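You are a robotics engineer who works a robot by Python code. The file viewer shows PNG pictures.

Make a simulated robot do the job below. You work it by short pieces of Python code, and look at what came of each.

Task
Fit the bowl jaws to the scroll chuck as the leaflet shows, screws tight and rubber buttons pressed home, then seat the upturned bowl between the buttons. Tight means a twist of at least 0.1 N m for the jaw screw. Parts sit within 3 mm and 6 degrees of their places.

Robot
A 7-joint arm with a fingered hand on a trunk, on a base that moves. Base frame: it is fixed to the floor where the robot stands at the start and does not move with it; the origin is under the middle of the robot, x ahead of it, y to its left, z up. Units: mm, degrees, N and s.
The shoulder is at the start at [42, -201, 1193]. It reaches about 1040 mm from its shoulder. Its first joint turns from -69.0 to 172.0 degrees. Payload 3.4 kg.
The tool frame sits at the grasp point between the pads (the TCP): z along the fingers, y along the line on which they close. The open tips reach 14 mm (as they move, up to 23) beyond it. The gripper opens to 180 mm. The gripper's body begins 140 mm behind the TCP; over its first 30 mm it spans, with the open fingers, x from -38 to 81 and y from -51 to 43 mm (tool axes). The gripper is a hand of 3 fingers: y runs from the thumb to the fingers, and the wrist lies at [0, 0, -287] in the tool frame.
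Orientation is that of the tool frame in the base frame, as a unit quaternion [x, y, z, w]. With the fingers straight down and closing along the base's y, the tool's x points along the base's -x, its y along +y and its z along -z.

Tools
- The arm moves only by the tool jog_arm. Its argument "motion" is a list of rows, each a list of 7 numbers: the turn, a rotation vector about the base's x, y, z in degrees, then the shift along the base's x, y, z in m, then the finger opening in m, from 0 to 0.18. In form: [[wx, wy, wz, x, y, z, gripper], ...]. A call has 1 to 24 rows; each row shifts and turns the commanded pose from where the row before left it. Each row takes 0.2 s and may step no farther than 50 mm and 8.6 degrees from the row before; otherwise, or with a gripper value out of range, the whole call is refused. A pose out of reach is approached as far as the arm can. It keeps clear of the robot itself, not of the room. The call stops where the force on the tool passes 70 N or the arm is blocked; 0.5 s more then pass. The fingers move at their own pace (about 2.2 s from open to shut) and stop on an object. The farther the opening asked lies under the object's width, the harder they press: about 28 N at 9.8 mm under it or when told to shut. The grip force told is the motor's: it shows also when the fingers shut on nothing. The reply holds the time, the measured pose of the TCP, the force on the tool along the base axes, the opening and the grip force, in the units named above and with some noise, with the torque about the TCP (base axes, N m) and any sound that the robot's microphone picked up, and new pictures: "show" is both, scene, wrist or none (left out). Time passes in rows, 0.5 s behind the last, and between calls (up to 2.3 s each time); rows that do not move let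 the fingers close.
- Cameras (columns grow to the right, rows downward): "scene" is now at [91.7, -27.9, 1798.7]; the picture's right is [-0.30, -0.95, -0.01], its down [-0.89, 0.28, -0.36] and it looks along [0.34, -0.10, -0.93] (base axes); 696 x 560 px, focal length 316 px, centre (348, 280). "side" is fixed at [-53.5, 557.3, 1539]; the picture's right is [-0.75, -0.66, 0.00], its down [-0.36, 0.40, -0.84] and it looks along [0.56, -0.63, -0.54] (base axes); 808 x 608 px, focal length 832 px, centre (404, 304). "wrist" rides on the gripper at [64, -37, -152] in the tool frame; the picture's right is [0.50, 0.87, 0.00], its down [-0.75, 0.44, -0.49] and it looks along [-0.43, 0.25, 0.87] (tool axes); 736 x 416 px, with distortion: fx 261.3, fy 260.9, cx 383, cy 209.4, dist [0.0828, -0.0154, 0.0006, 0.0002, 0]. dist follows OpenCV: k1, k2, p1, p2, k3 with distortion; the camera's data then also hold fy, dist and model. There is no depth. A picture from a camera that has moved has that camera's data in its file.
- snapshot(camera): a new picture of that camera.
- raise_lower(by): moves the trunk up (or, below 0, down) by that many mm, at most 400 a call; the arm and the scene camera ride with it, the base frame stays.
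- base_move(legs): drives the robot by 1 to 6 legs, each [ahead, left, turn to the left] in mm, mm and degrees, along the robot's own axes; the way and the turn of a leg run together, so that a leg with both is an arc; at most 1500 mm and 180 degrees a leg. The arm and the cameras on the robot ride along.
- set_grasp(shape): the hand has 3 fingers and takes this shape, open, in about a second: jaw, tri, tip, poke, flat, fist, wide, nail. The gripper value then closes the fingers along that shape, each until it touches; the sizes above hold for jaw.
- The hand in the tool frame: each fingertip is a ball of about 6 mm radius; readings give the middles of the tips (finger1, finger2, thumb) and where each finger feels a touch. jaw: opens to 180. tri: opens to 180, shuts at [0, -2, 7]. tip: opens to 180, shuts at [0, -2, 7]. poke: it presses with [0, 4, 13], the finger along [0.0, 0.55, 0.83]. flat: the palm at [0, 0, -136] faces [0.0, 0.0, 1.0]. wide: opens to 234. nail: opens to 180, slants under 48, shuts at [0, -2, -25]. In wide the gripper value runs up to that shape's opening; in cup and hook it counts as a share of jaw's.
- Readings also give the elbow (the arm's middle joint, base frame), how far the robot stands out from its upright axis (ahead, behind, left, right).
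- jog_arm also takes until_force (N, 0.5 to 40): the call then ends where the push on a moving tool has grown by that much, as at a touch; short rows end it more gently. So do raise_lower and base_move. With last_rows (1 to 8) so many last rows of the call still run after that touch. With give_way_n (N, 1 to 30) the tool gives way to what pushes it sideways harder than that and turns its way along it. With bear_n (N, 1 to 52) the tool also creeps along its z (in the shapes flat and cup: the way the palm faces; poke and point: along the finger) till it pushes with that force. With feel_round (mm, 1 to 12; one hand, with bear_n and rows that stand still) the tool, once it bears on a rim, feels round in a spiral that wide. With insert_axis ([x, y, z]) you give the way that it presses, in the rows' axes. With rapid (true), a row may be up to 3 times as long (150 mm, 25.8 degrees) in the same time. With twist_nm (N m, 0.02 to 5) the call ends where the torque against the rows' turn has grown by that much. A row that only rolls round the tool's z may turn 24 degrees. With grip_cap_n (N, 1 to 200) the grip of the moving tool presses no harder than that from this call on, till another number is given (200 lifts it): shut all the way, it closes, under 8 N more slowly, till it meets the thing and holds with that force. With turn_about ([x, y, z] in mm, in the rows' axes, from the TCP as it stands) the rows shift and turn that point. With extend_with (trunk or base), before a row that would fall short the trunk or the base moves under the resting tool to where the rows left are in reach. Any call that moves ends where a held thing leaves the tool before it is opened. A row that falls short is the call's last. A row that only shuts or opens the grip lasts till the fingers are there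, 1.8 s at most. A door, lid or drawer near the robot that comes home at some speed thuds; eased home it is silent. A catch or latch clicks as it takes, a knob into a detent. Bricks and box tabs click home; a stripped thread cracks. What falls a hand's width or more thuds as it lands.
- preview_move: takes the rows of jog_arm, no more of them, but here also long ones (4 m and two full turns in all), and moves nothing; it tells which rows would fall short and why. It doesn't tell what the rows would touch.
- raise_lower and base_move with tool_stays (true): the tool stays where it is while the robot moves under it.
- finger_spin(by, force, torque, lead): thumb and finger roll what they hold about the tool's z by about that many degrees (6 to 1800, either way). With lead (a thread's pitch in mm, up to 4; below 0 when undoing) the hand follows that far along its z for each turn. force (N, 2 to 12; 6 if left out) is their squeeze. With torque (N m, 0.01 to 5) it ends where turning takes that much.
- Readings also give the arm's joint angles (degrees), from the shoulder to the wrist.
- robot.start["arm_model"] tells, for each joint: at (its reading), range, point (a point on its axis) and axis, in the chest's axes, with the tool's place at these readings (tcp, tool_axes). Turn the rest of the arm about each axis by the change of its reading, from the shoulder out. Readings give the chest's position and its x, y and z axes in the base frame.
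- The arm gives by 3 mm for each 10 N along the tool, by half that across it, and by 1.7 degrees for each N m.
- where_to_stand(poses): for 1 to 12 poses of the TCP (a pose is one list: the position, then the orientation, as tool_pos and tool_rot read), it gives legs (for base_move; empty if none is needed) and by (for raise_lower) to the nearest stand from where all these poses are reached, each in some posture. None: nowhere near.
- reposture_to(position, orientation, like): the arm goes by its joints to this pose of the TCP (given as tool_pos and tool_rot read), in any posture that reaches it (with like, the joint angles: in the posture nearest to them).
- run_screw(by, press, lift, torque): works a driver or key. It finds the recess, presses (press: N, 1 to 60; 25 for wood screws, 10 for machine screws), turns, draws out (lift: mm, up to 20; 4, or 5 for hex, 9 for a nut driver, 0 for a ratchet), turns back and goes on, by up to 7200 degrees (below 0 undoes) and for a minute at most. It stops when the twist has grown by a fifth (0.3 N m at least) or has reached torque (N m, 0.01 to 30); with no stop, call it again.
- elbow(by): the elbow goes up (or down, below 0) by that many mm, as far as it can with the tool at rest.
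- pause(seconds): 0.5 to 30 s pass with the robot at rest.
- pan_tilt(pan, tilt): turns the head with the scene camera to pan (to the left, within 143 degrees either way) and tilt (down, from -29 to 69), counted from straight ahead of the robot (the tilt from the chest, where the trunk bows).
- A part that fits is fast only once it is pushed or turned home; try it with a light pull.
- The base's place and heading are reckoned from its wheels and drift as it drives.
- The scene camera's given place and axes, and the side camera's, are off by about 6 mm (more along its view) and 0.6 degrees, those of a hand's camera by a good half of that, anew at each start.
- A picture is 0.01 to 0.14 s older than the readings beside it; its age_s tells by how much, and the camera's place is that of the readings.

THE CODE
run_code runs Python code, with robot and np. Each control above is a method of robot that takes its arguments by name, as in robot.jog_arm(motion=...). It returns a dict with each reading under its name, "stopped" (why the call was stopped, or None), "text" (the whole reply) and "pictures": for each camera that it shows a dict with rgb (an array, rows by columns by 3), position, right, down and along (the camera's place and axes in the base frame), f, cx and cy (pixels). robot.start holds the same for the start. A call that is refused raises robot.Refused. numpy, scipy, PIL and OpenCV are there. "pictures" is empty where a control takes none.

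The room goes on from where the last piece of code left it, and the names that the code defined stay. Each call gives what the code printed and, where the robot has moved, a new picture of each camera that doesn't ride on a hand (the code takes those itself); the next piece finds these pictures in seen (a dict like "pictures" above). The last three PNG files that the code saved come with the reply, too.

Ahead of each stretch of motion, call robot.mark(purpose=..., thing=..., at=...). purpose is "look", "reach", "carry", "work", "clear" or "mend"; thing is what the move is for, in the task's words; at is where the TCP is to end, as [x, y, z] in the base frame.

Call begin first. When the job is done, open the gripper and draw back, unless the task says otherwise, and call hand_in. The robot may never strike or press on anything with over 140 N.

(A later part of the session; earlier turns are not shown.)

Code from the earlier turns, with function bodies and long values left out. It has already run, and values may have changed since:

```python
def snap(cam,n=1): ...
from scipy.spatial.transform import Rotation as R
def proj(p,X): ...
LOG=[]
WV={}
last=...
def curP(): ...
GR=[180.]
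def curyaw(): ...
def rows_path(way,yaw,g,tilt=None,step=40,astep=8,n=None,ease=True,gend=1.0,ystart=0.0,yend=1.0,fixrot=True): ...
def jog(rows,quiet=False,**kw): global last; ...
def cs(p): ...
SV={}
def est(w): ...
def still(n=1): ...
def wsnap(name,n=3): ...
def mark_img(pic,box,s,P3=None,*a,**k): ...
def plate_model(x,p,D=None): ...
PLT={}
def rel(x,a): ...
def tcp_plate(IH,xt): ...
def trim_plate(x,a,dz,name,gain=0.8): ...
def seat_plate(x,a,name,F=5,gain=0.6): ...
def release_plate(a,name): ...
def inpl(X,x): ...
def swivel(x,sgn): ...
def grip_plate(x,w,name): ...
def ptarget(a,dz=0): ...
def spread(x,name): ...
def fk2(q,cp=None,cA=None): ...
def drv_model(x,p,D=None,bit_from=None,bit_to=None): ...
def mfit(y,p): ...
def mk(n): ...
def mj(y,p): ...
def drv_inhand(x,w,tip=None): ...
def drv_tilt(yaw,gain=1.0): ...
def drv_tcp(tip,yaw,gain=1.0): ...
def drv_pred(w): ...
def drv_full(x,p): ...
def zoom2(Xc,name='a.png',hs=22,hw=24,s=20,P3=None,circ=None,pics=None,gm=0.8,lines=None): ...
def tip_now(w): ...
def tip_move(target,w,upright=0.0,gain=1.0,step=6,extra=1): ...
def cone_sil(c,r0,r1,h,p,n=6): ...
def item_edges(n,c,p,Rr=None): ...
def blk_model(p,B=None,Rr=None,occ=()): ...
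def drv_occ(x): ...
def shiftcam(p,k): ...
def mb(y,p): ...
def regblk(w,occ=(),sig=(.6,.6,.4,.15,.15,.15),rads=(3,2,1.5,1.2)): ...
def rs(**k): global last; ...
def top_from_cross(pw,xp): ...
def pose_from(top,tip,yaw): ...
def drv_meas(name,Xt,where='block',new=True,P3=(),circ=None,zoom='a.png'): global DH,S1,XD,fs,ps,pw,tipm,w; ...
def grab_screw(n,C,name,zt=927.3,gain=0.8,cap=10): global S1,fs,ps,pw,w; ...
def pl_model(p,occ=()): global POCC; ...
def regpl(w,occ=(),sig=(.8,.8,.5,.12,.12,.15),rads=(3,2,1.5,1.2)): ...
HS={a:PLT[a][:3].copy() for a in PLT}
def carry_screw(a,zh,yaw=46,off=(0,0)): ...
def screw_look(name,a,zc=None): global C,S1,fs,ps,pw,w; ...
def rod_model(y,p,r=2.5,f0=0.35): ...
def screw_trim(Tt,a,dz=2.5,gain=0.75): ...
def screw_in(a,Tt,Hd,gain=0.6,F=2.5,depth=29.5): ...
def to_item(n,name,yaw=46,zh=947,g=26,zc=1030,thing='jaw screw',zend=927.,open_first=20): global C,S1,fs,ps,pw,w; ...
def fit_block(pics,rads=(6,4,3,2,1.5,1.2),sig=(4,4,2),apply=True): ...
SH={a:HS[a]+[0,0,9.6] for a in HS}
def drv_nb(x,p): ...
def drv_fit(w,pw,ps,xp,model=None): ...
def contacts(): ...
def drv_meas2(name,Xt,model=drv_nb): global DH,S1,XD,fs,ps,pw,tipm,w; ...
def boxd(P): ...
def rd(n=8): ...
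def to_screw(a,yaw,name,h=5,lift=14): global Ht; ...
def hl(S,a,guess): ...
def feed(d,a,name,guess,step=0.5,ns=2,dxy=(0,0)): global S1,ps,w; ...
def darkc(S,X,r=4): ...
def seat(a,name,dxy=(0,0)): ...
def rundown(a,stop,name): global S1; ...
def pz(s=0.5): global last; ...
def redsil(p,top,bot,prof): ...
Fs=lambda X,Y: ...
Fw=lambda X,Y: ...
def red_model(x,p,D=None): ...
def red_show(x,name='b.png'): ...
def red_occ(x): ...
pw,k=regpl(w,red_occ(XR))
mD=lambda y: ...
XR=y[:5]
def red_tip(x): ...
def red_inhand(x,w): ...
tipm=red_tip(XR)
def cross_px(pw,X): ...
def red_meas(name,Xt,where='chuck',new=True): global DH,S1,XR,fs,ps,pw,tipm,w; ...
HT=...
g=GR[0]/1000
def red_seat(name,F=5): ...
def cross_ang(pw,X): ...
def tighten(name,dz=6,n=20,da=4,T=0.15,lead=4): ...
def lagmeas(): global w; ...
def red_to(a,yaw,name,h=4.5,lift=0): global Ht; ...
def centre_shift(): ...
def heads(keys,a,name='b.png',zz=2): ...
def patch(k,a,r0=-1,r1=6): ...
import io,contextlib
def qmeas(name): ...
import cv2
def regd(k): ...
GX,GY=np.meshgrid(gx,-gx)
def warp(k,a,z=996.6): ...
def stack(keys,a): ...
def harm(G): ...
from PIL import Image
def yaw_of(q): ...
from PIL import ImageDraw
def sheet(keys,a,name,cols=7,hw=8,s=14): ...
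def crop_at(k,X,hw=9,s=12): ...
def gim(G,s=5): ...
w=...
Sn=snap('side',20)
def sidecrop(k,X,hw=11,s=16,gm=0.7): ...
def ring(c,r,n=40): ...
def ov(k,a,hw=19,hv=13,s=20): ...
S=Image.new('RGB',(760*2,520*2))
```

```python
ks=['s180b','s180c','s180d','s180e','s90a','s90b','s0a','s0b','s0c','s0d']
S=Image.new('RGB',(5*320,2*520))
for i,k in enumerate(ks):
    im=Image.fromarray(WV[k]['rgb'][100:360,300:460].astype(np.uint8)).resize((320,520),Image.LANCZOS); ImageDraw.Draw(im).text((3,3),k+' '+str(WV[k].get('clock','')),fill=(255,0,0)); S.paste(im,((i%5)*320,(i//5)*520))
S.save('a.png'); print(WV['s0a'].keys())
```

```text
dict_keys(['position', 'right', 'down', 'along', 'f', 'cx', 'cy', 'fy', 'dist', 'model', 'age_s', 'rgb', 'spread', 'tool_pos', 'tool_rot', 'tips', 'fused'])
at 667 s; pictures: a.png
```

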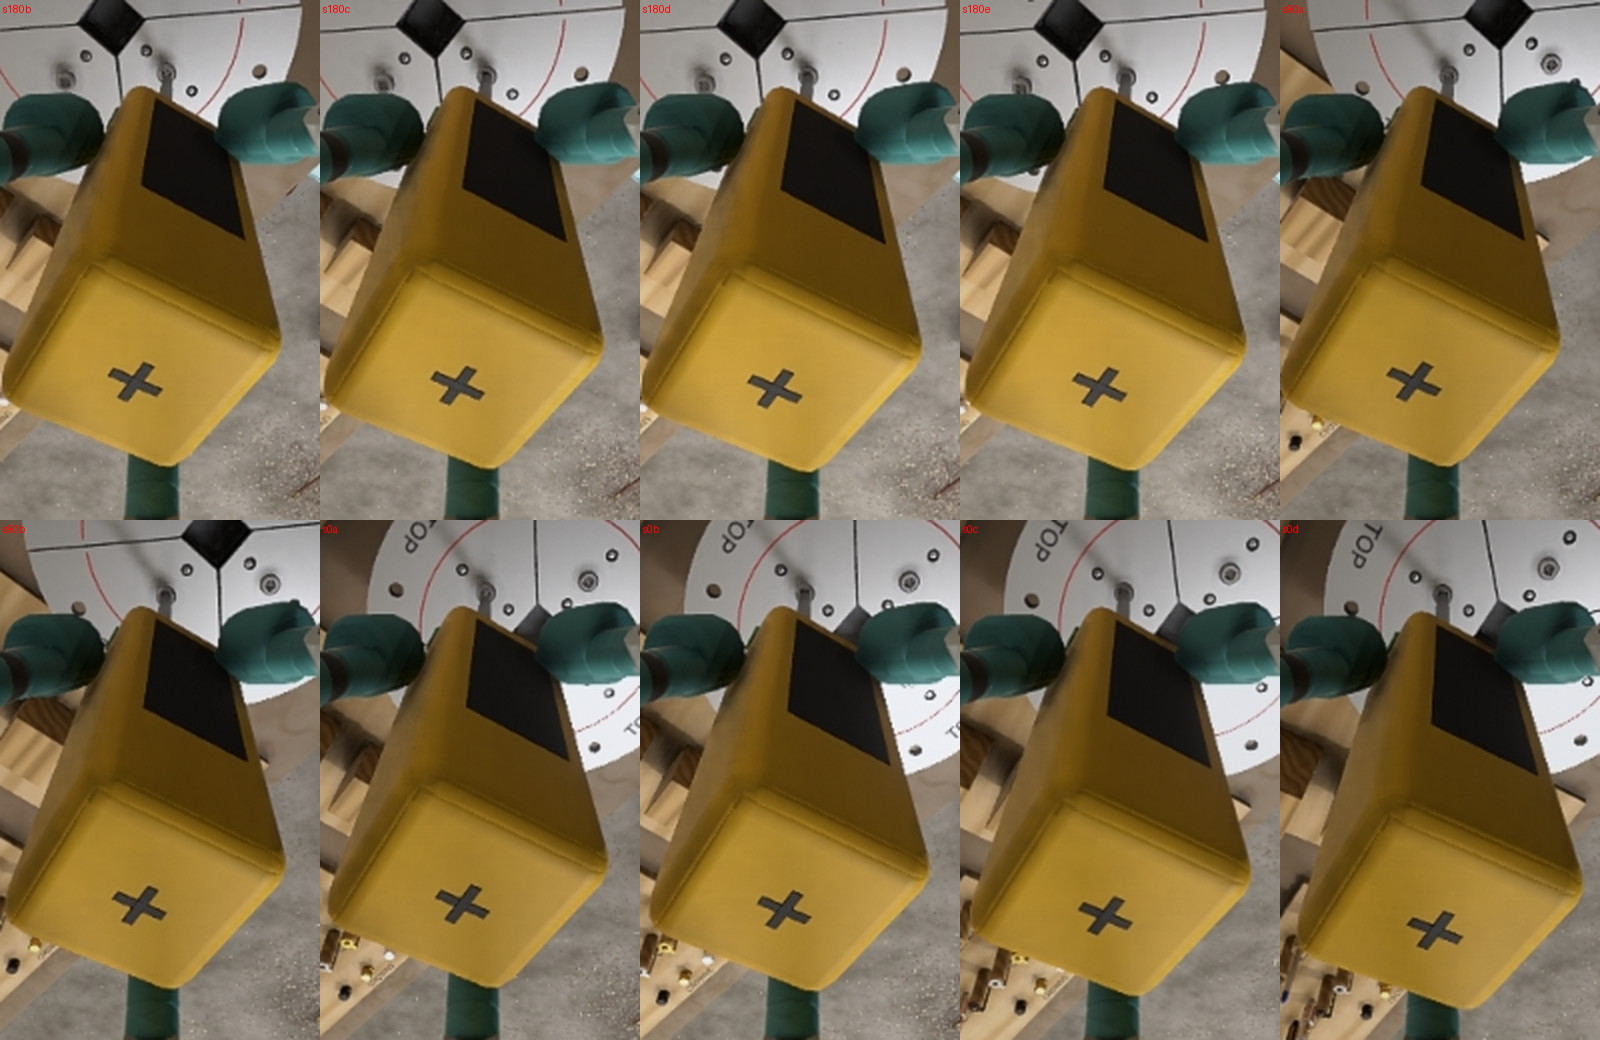

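```python
def stackz(keys,a,z,c=None):
    out=[];ks=[]
    for k in keys:
        try: p=regd(k)
        except Exception as e: continue
        c0=HT[a] if c is None else c
        X=np.stack([c0[0]+GX,c0[1]+GY,np.full_like(GX,z)],-1); uv=proj(p,X.reshape(-1,3)).reshape(*GX.shape,2)-0.5
        I=cv2.remap(p['rgb'].astype(np.float32),uv[...,0].astype(np.float32),uv[...,1].astype(np.float32),cv2.INTER_CUBIC)
        sat=(I.max(2)-I.min(2))
        if (sat>28).mean()>0.02 or I.mean()<40: continue
        G=I.mean(2); G=G/np.median(G[np.hypot(GX,GY)>6]); out.append(G); ks.append(k)
    return np.array(out),ks
H=['h%d'%i for i in range(0,5)]; T=['t270'+c for c in 'abcdef']; S18=['s180'+c for c in 'abcde']; S9=['s90a','s90b']; S0=['s0'+c for c in 'abcd']; R27=['r270'+c for c in 'abcd']
sets={180:(H+T,S9+S0+R27),90:(H+T+S18,S0+R27+['st%d'%i for i in range(12)]),0:(H+T+S18+S9,R27+['st%d'%i for i in range(12)])}
rowsI=[]
for a,(kb,ka) in sets.items():
    Gb_,k1=stackz(kb,a,SH[a][2]-0.8); Ga_,k2=stackz(ka,a,996.6)
    print(a,'proud',[(k,harm(x)[0],harm(x)[1]) for k,x in zip(k1,Gb_)].__repr__().replace('np.float64',''))
    print(a,'seated',[(k,harm(x)[0],harm(x)[1]) for k,x in zip(k2,Ga_)].__repr__().replace('np.float64',''))
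    rowsI.append([gim(x,2) for x in list(Gb_)[:7]]+[None]*(7-min(7,len(Gb_)))+[gim(x,2) for x in list(Ga_)[:4]])
S=Image.new('L',(142*11,142*3))
for j,r_ in enumerate(rowsI):
    for i,im in enumerate(r_):
        if im: S.paste(im,(142*i,142*j))
S.save('a.png')
```

```text
180 proud [('h2', (-22.6), (0.023)), ('h3', (-27.0), (0.026)), ('h4', (-31.9), (0.041)), ('t270f', (-30.7), (0.021))]
180 seated [('s90a', (4.1), (0.01)), ('s90b', (0.5), (0.009))]
90 proud [('t270e', (-20.7), (0.023)), ('s180a', (-6.9), (0.026)), ('s180b', (-11.9), (0.021)), ('s180c', (-11.6), (0.02)), ('s180d', (-11.1), (0.028)), ('s180e', (-11.7), (0.035))]
90 seated [('st0', (-11.6), (0.004)), ('st1', (4.4), (0.009)), ('st2', (14.1), (0.015)), ('st3', (3.3), (0.019)), ('st4', (-1.6), (0.007)), ('st5', (5.8), (0.008)), ('st6', (5.4), (0.014)), ('st7', (-9.7), (0.014)), ('st8', (-8.8), (0.016)), ('st9', (-1.3), (0.028))]
0 proud [('h0', (-13.5), (0.044)), ('t270a', (-9.1), (0.02)), ('t270b', (-14.3), (0.03)), ('t270c', (-13.4), (0.021)), ('t270e', (-23.4), (0.001)), ('s180a', (-11.6), (0.026)), ('s180b', (-11.2), (0.021)), ('s180c', (-13.9), (0.028)), ('s180d', (-14.5), (0.032)), ('s180e', (-16.6), (0.031)), ('s90a', (-10.6), (0.005)), ('s90b', (-11.1), (0.001))]
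0 seated [('r270a', (-32.7), (0.028)), ('r270b', (-30.4), (0.015)), ('r270d', (-32.4), (0.017)), ('st0', (-24.9), (0.025)), ('st1', (-24.5), (0.023)), ('st2', (-29.4), (0.023)), ('st3', (-28.5), (0.025)), ('st4', (-24.9), (0.016)), ('st5', (-30.2), (0.028)), ('st6', (-32.1), (0.022)), ('st7', (-38.0), (0.027)), ('st8', (-38.9), (0.024)), ('st9', (-35.3), (0.031)), ('st10', (-40.7), (0.047)), ('st11', (-44.1), (0.045))]
at 667 s; pictures: a.png
```

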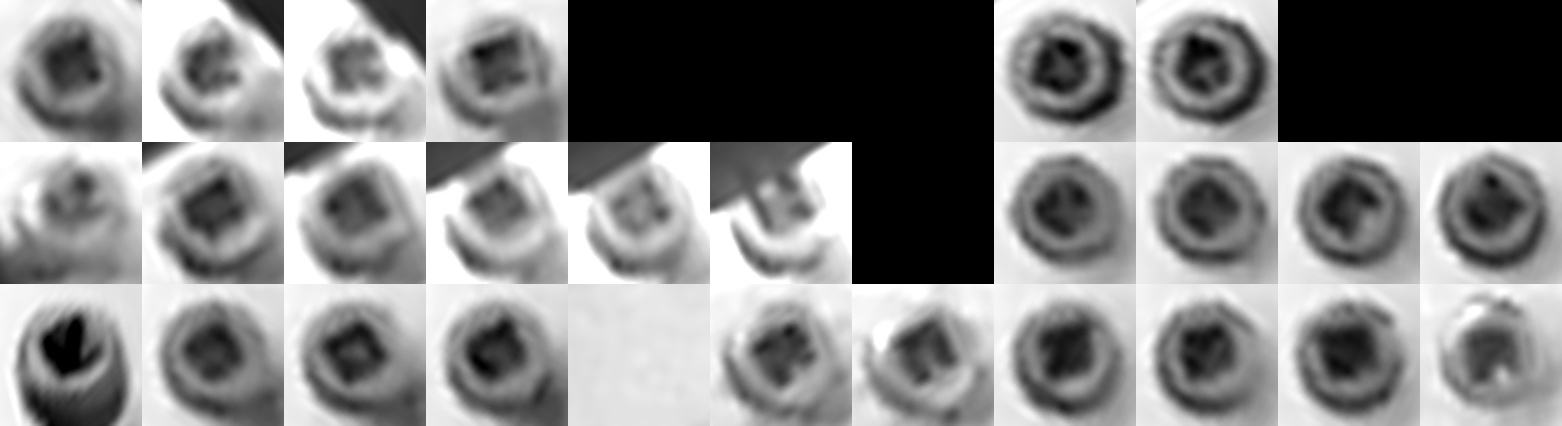

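```python
Ht=np.array([580.5,-27.05,997.4])
with contextlib.redirect_stdout(io.StringIO()): red_meas('r0h',Ht)
print(tipm-Ht)
robot.mark(purpose='reach',thing='recess of the far jaw screw',at=[float(v) for v in curP()+(Ht-tipm)-[0,0,2.5]])
d=(Ht-tipm)*[1,1,0]*0.9
jog([[0,0,0,d[0]/3000,d[1]/3000,0,g]]*3+still(1),quiet=True)
red_meas('r0i',Ht)
```

```text
[-7.09 -3.3   4.51]
red [ 579.04  -28.16 1192.26    0.11   -0.15] score 94 in hand [  3.51  -2.07 156.56] [  0.64   2.31 -33.67] 
tip [ 579.53  -27.8  1001.96] tip-target [-0.97 -0.75  4.56]
at 668 s; pictures: scene, side, a.png
```

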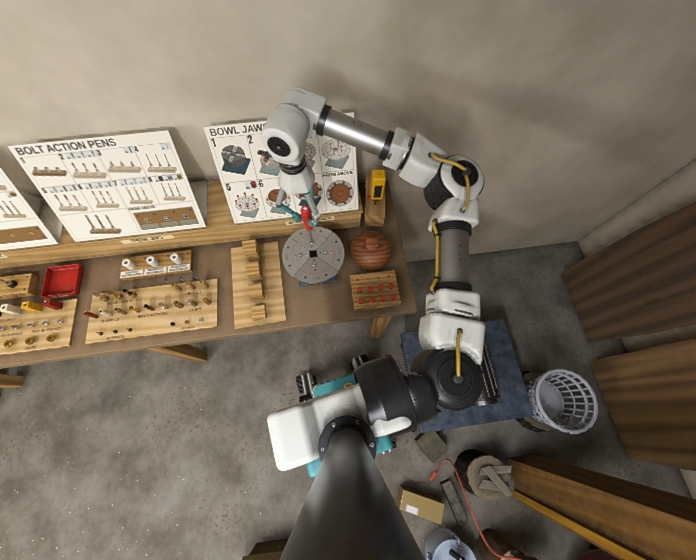

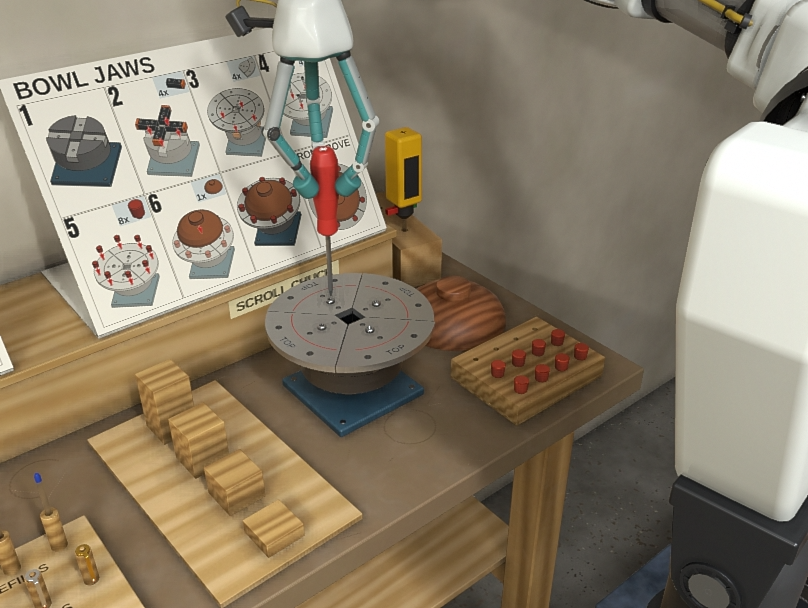

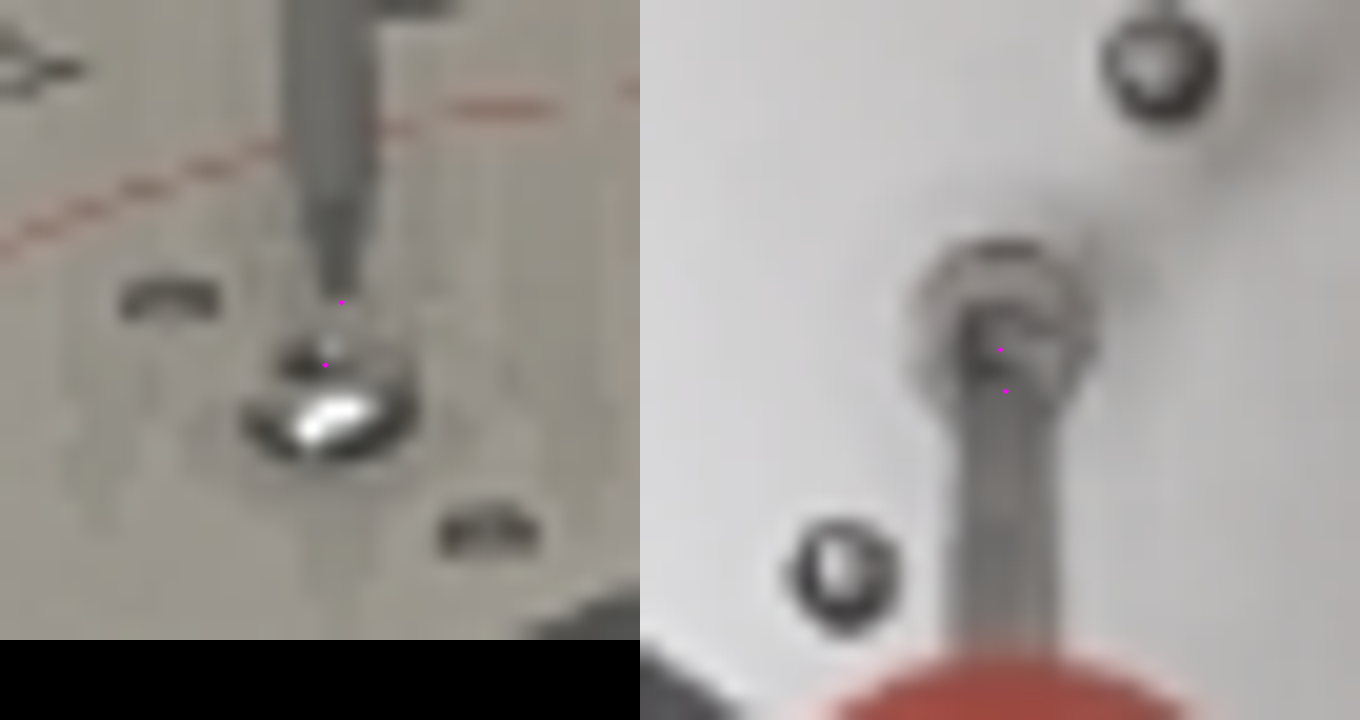

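```python
with contextlib.redirect_stdout(io.StringIO()): red_seat('r0j',F=6)
print(last['stopped'],last['contact_force'],tipm-Ht)
robot.mark(purpose='work',thing='jaw screw (far): feel for the bit to take hold',at=[float(v) for v in curP()])
ta=[float(v) for v in (np.r_[Ht[:2],tipm[2]]-est(w))]
jog([[0,0,2,0,0,-0.0015,g]]*4+[[0,0,4,0,0,0,g]]*16+still(4),twist_nm=0.08,turn_about=ta,quiet=True)
print(last['stopped'],last['contact_force'],last['wrist_torque'],curyaw())
print(qmeas('r0k'),tipm-Ht,XR)
```

```text
None [-0.7, -0.3, 5.7] [-0.15  0.02 -2.55]
None [-0.2, 0.4, 15.4] [-0.01, -0.01, 0.01] 244.9267652423111
3.4 [ 0.01 -0.1  -2.56] [ 578.5   -25.36 1185.12   -0.54   -0.6 ]
at 675 s; pictures: scene, side, a.png
```

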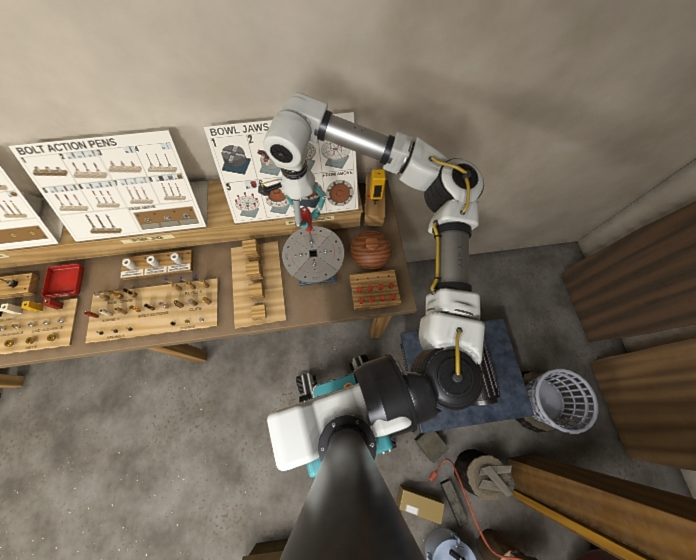

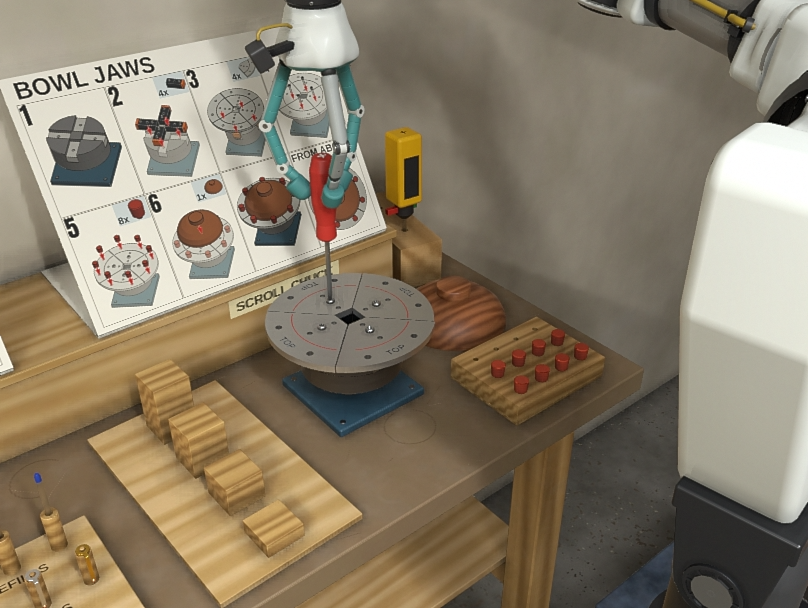

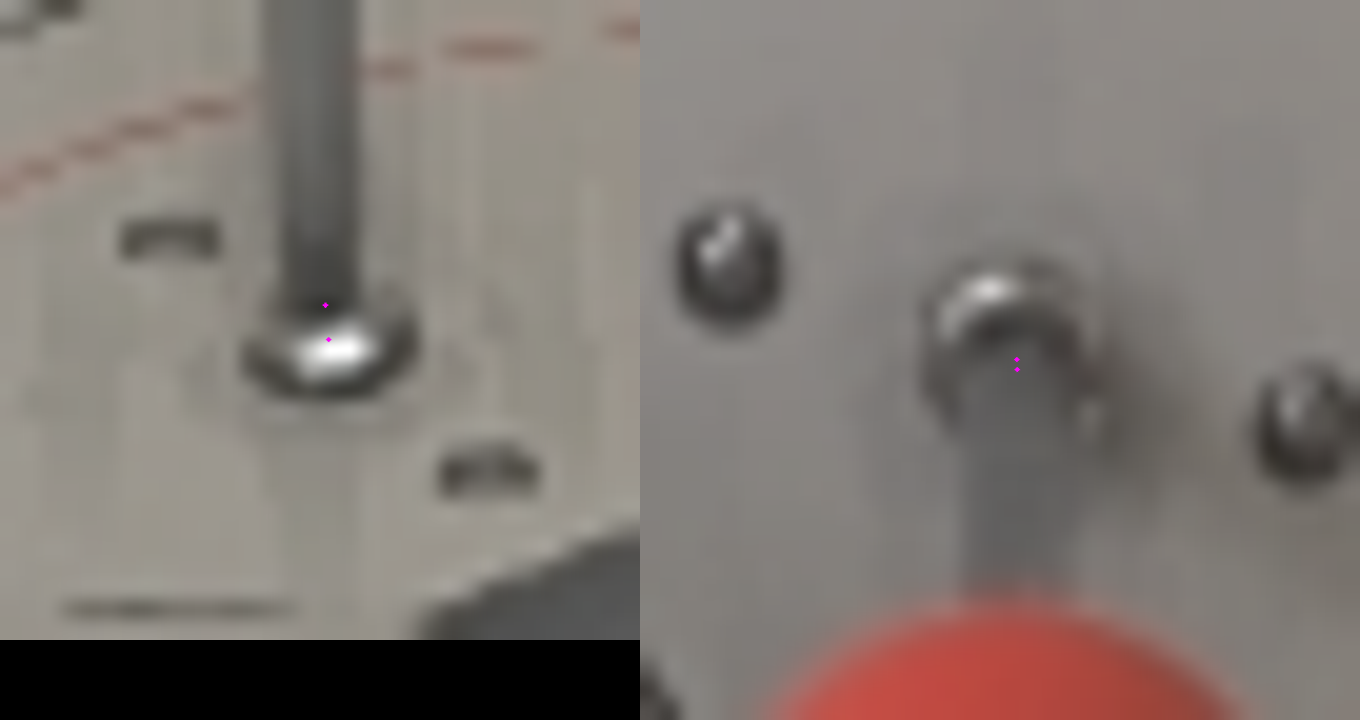

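```python
robot.mark(purpose='work',thing='jaw screw (far): tighten',at=[float(v) for v in curP()+[-16,0,-1]])
ta=[float(v) for v in (np.r_[Ht[:2],tipm[2]]-est(w))]
tl=R.from_rotvec([0,-6,0],degrees=True)
ax=tl.apply((XR[:3]-tipm)/np.linalg.norm(XR[:3]-tipm))
rows=[[0,-1.5,0,0,0,0,g]]*4+[[*map(float,-8*ax),0,0,0,g]]*17+still(3)
jog(rows,twist_nm=0.12,turn_about=ta,quiet=True)
print(last['stopped'],last['contact_force'],last['wrist_torque'],curyaw())
print(qmeas('r0l'),tipm-Ht,XR)
```

```text
None [-2.2, 0.5, 15.9] [0.04, 0.01, 0.02] 108.98440234278358
5.7 [ 0.12 -0.02 -2.62] [ 554.88  -29.61 1183.31    0.77   -7.77]
at 680 s; pictures: scene, side, a.png
```

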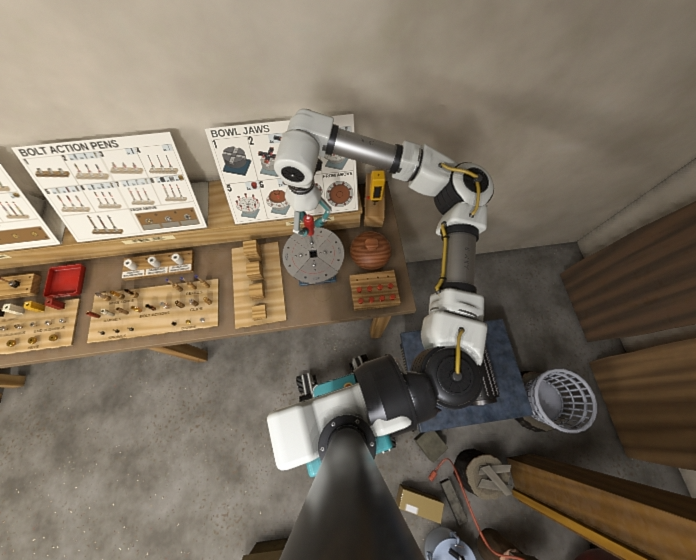

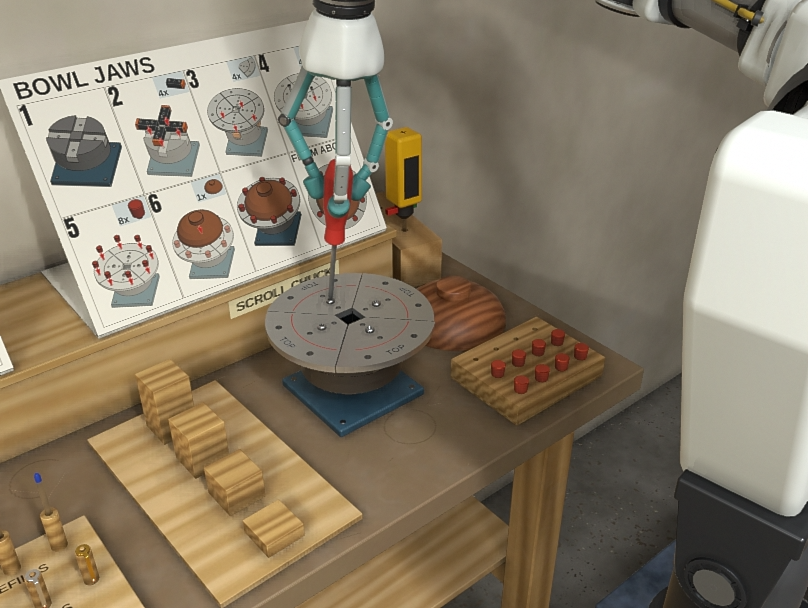

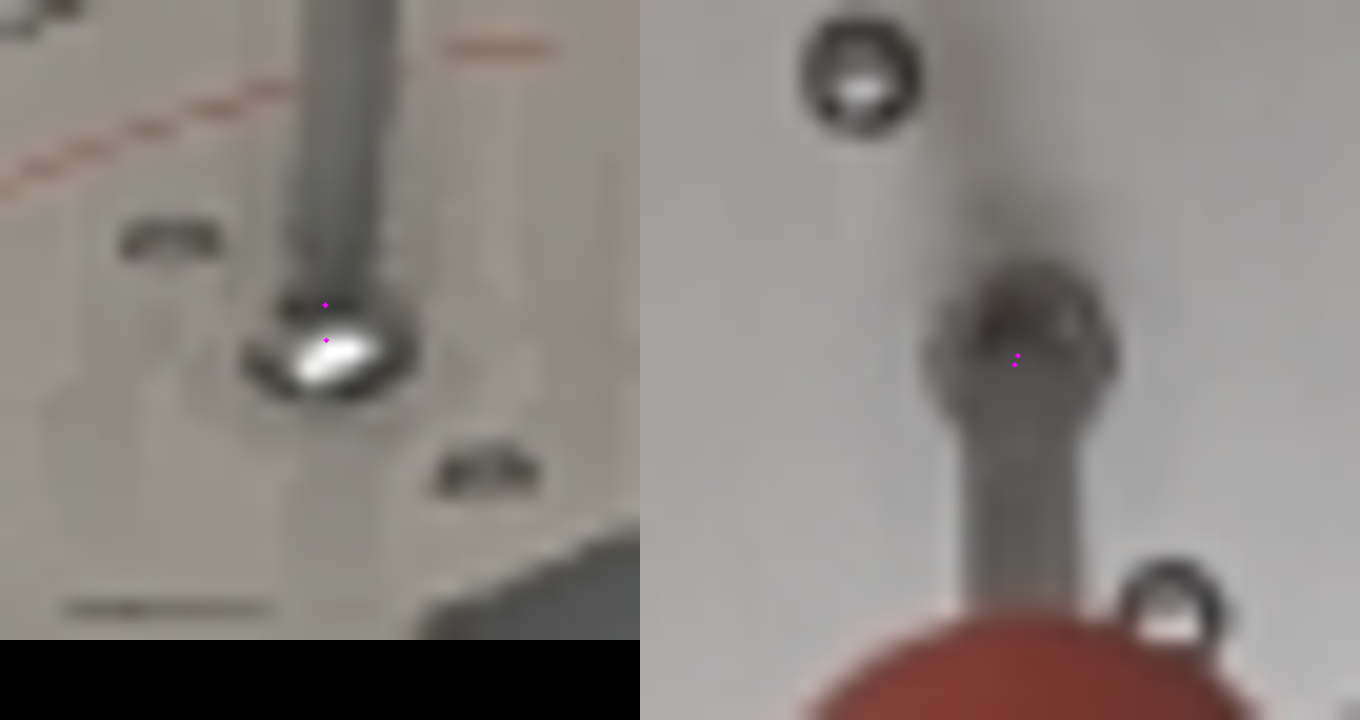

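```python
robot.mark(purpose='work',thing='jaw screw (far): tighten',at=[float(v) for v in curP()+[20,2,1]])
ta=[float(v) for v in (np.r_[Ht[:2],tipm[2]]-est(w))]
rows=[[-0.2,1.85,-2,0,0,-0.0003,g]]*4+[[0,0,-2,0,0,0,g]]*10
jog(rows,twist_nm=0.045,turn_about=ta,quiet=True)
print(last['stopped'],last['contact_force'],last['wrist_torque'],curyaw())
print(qmeas('r0m'),tipm-Ht,XR)
```

```text
None [-0.1, 1.1, 15.2] [0.04, -0.04, -0.02] 81.25040519820604
2.6 [-0.   -0.26 -2.73] [ 583.    -22.24 1184.89   -1.53    0.75]
at 683 s; pictures: scene, side, a.png
```

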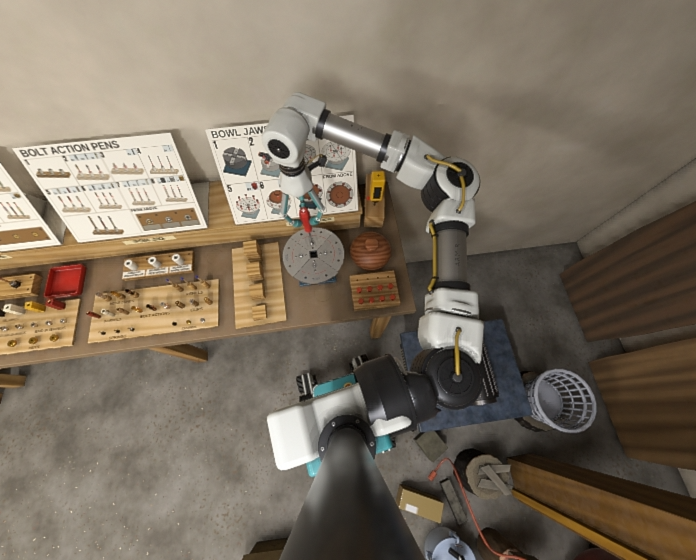

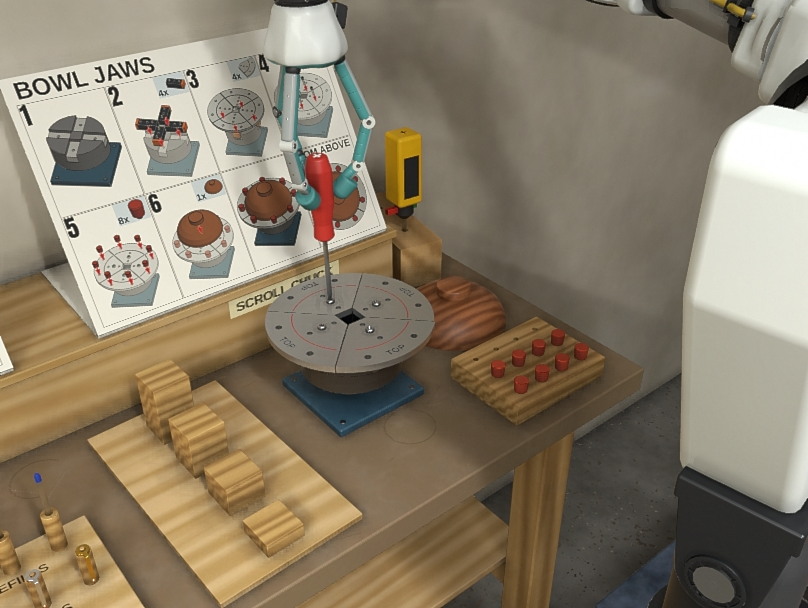

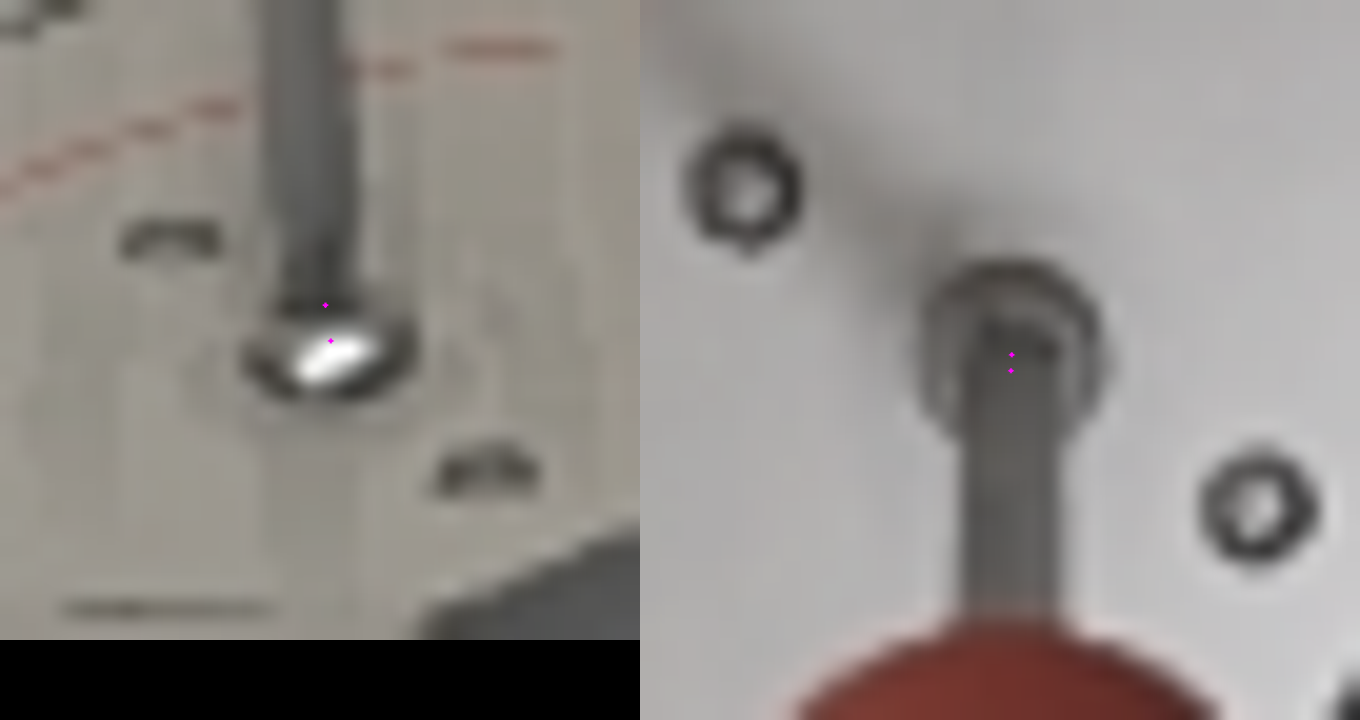

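```python
ta=[float(v) for v in (np.r_[Ht[:2],tipm[2]]-est(w))]
rows=[[0.3,-0.15,-2,0,0,0,g]]*4+[[0,0,-2.6,0,0,0,g]]*20
jog(rows,twist_nm=0.04,turn_about=ta,quiet=True)
print(last['stopped'],last['contact_force'],last['wrist_torque'],curyaw())
print(qmeas('r0n'),tipm-Ht,XR)
```

```text
None [0.6, 0.8, 15.5] [-0.02, -0.02, 0.02] 21.082851547837254
3.4 [-0.18 -0.   -2.58] [ 582.71  -30.08 1185.08    0.91    0.72]
at 689 s; pictures: scene, side, a.png
```

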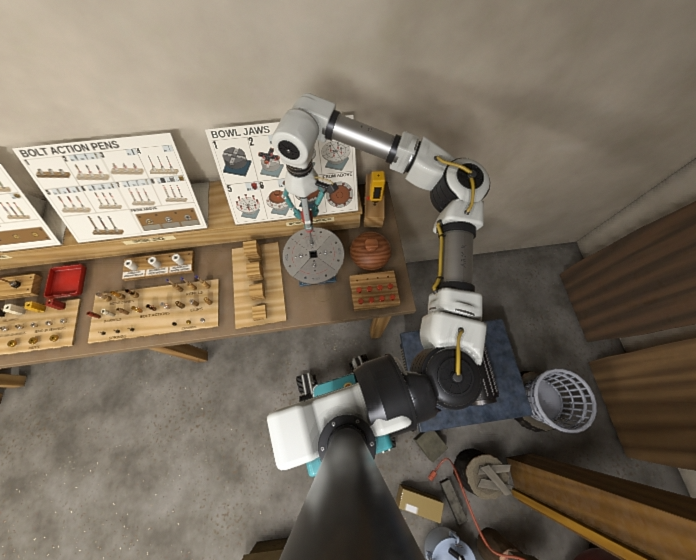

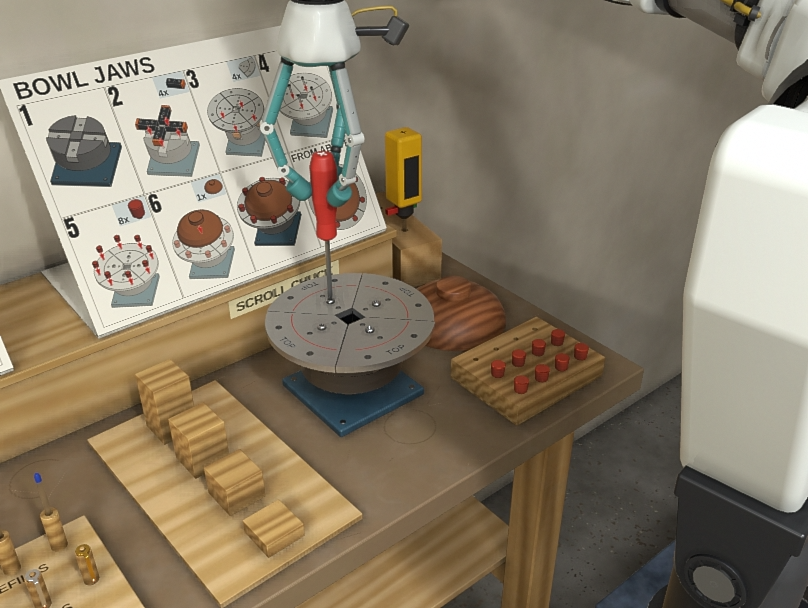

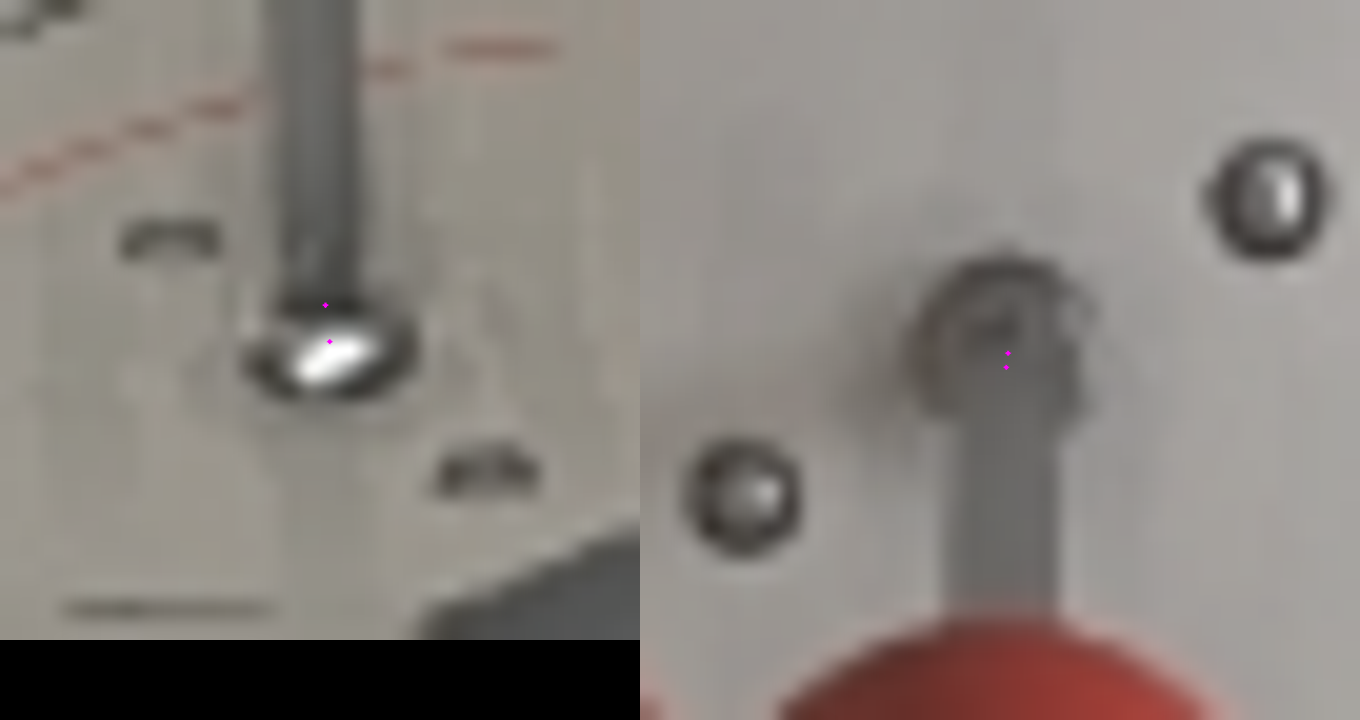

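```python
RH=np.array([769,-320,951.])
Tg,Tl=drv_tcp(RH+[0,0,12],-45); print(Tg,Tl.as_rotvec(degrees=True))
P0=curP().copy()
way=[P0+[0,0,17],[578,-60,1168],[578,-170,1166],[628,-305,1164],[682,-347,1160],[736,-343,1148],Tg+[-8,-5,8],Tg]
rows=rows_path(way,-45,GR[0],tilt=Tl,step=30,astep=7,ystart=0.3,yend=0.8)
print(len(rows)); pv=robot.preview_move(motion=rows[:24]); print(pv['text'][-400:])
```

```text
[ 769.23 -321.37 1116.88] [-0.18 -1.1  -0.  ]
21
every row is in reach
fingertips at the last pose, as now bent (base frame): [[765.0, -304.0, 1102.0], [786.0, -325.0, 1103.0], [758.0, -333.0, 1103.0]]
at 689 s; pictures: scene, side
```

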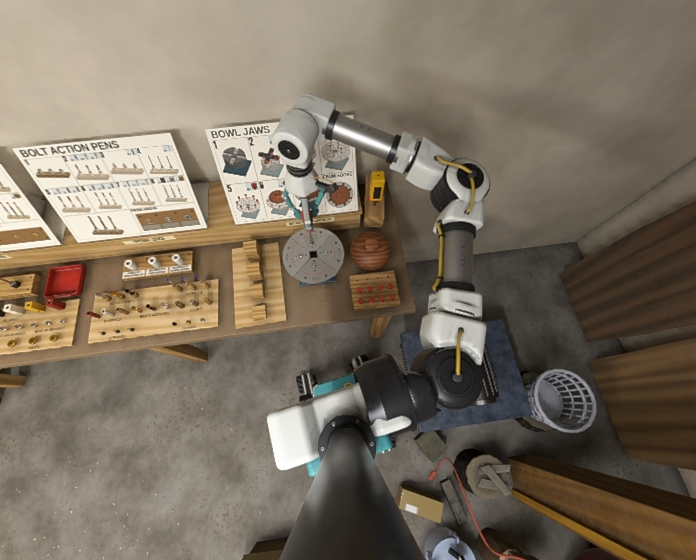

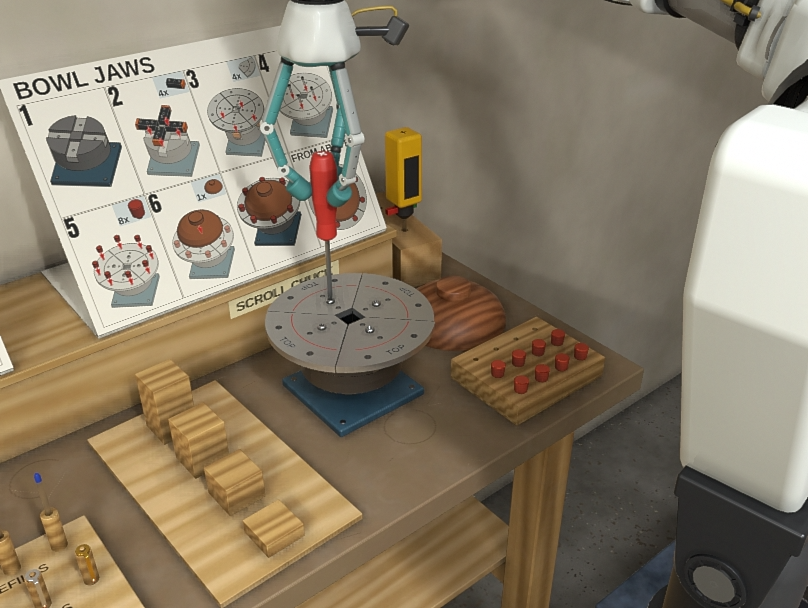

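```python
robot.mark(purpose='carry',thing='hand driver back to its stand',at=[769.,-321.,1043.])
lift=[[0,0,0,0,0,0.008,g]]*2
way=[P0+[0,-6,3],[578,-60,1168-16],[578,-170,1166-16],[628,-305,1164-16],[682,-347,1160-16],[736,-343,1148-16],Tg+[-8,-5,8-16],Tg-[0,0,16]]
rows=lift+rows_path(way,-45,GR[0],tilt=Tl,step=30,astep=7,ystart=0.3,yend=0.8)+still(1)
print(len(rows)); jog(rows)
w=wsnap('rb1',6); Image.fromarray(w['rgb'].astype(np.uint8)).resize((1472,832),Image.LANCZOS).save('b.png')
```

```text
24
tool_pos: [771.4, -321.3, 1109.0] | contact_force: [0.4, -0.4, -1.5] | wrist_torque: [-0.03, -0.03, 0.0] | opening: 28.1 | finger_force: 13.6 | fingertips: [[16.2, 8.9, 6.1], [-13.7, 8.8, 6.3], [0.9, -16.4, 5.4]] | joint angles: [95.4, 31.0, -87.1, 29.1, -93.0, 95.4, 132.8] | rpy [  0.52  -0.65 -44.82]
   >> touch: [[12.9, 8.2, 6.0], [-11.5, 6.8, 6.2], [-0.3, -12.0, 4.4]] / joints allow a turn about the tool's z of: [40.0, -300.0]
at 694 s; pictures: scene, side, b.png
```

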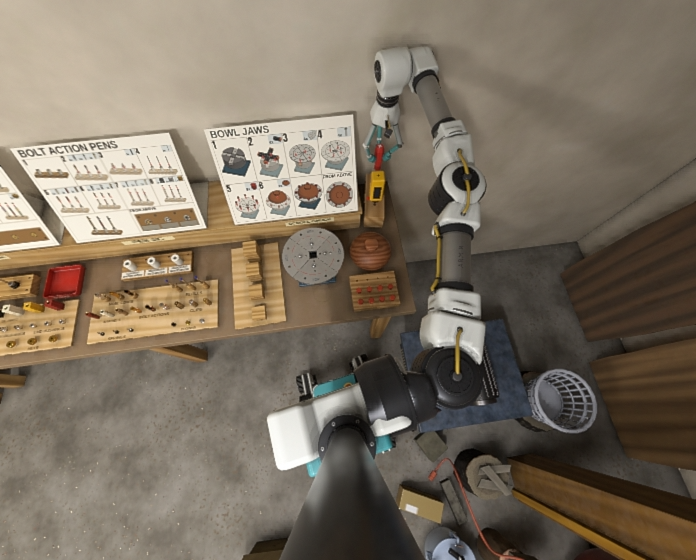

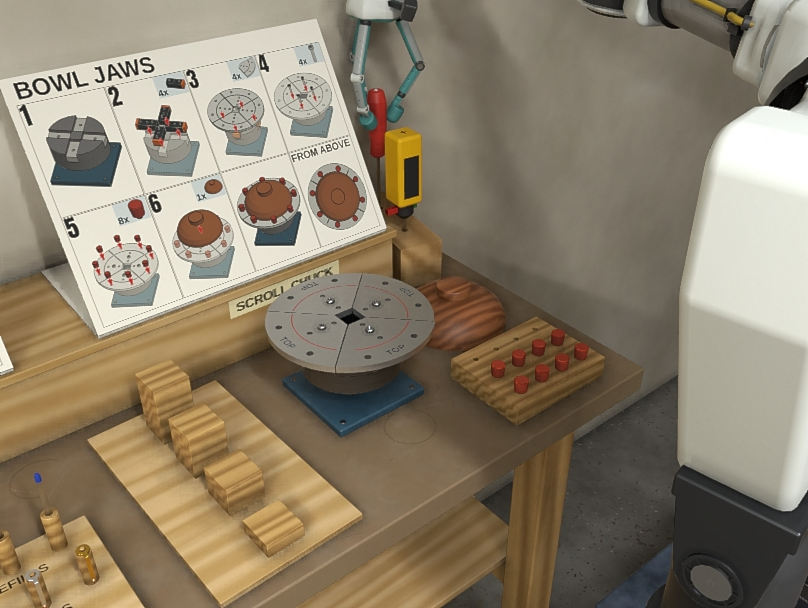

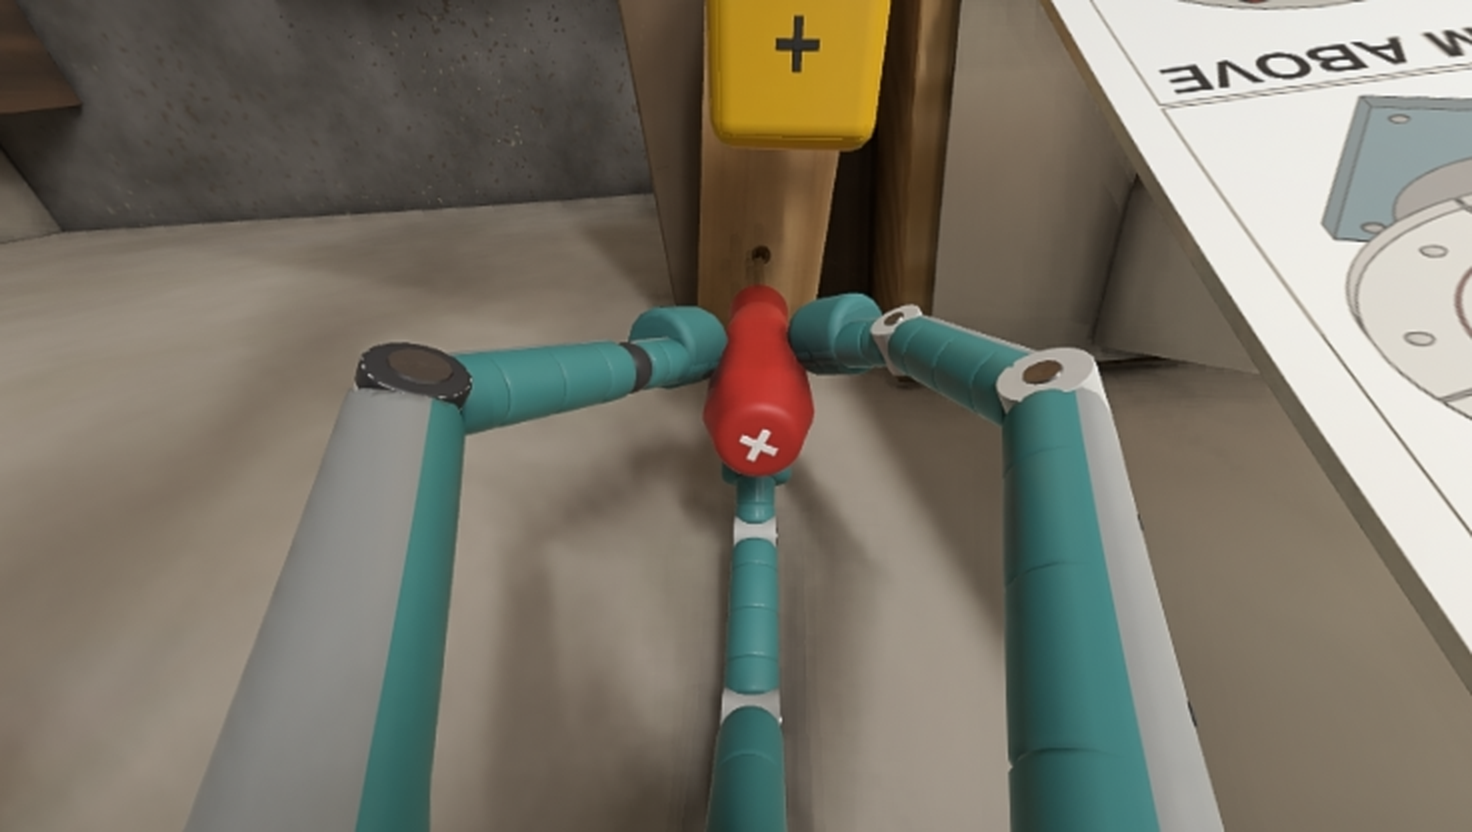

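```python
red_meas('rb2',RH,where='stand')
uv=proj(pw,tipm); b=(int(uv[0])-20,int(uv[1])-16,int(uv[0])+20,int(uv[1])+20)
mark_img(pw,b,24,[tipm,RH],'b.png',None,[ring(RH,4.5)],gamma=0.6); print(b)
```

```text
red [ 773.71 -319.84 1140.74   -0.15    1.27] score 78 in hand [  4.02  -2.15 158.19] [ -0.77   2.9  -31.98] 
tip [ 769.5  -320.35  950.49] tip-target [ 0.5  -0.35 -0.51]
(359, 112, 399, 148)
at 694 s; pictures: a.png, b.png
```

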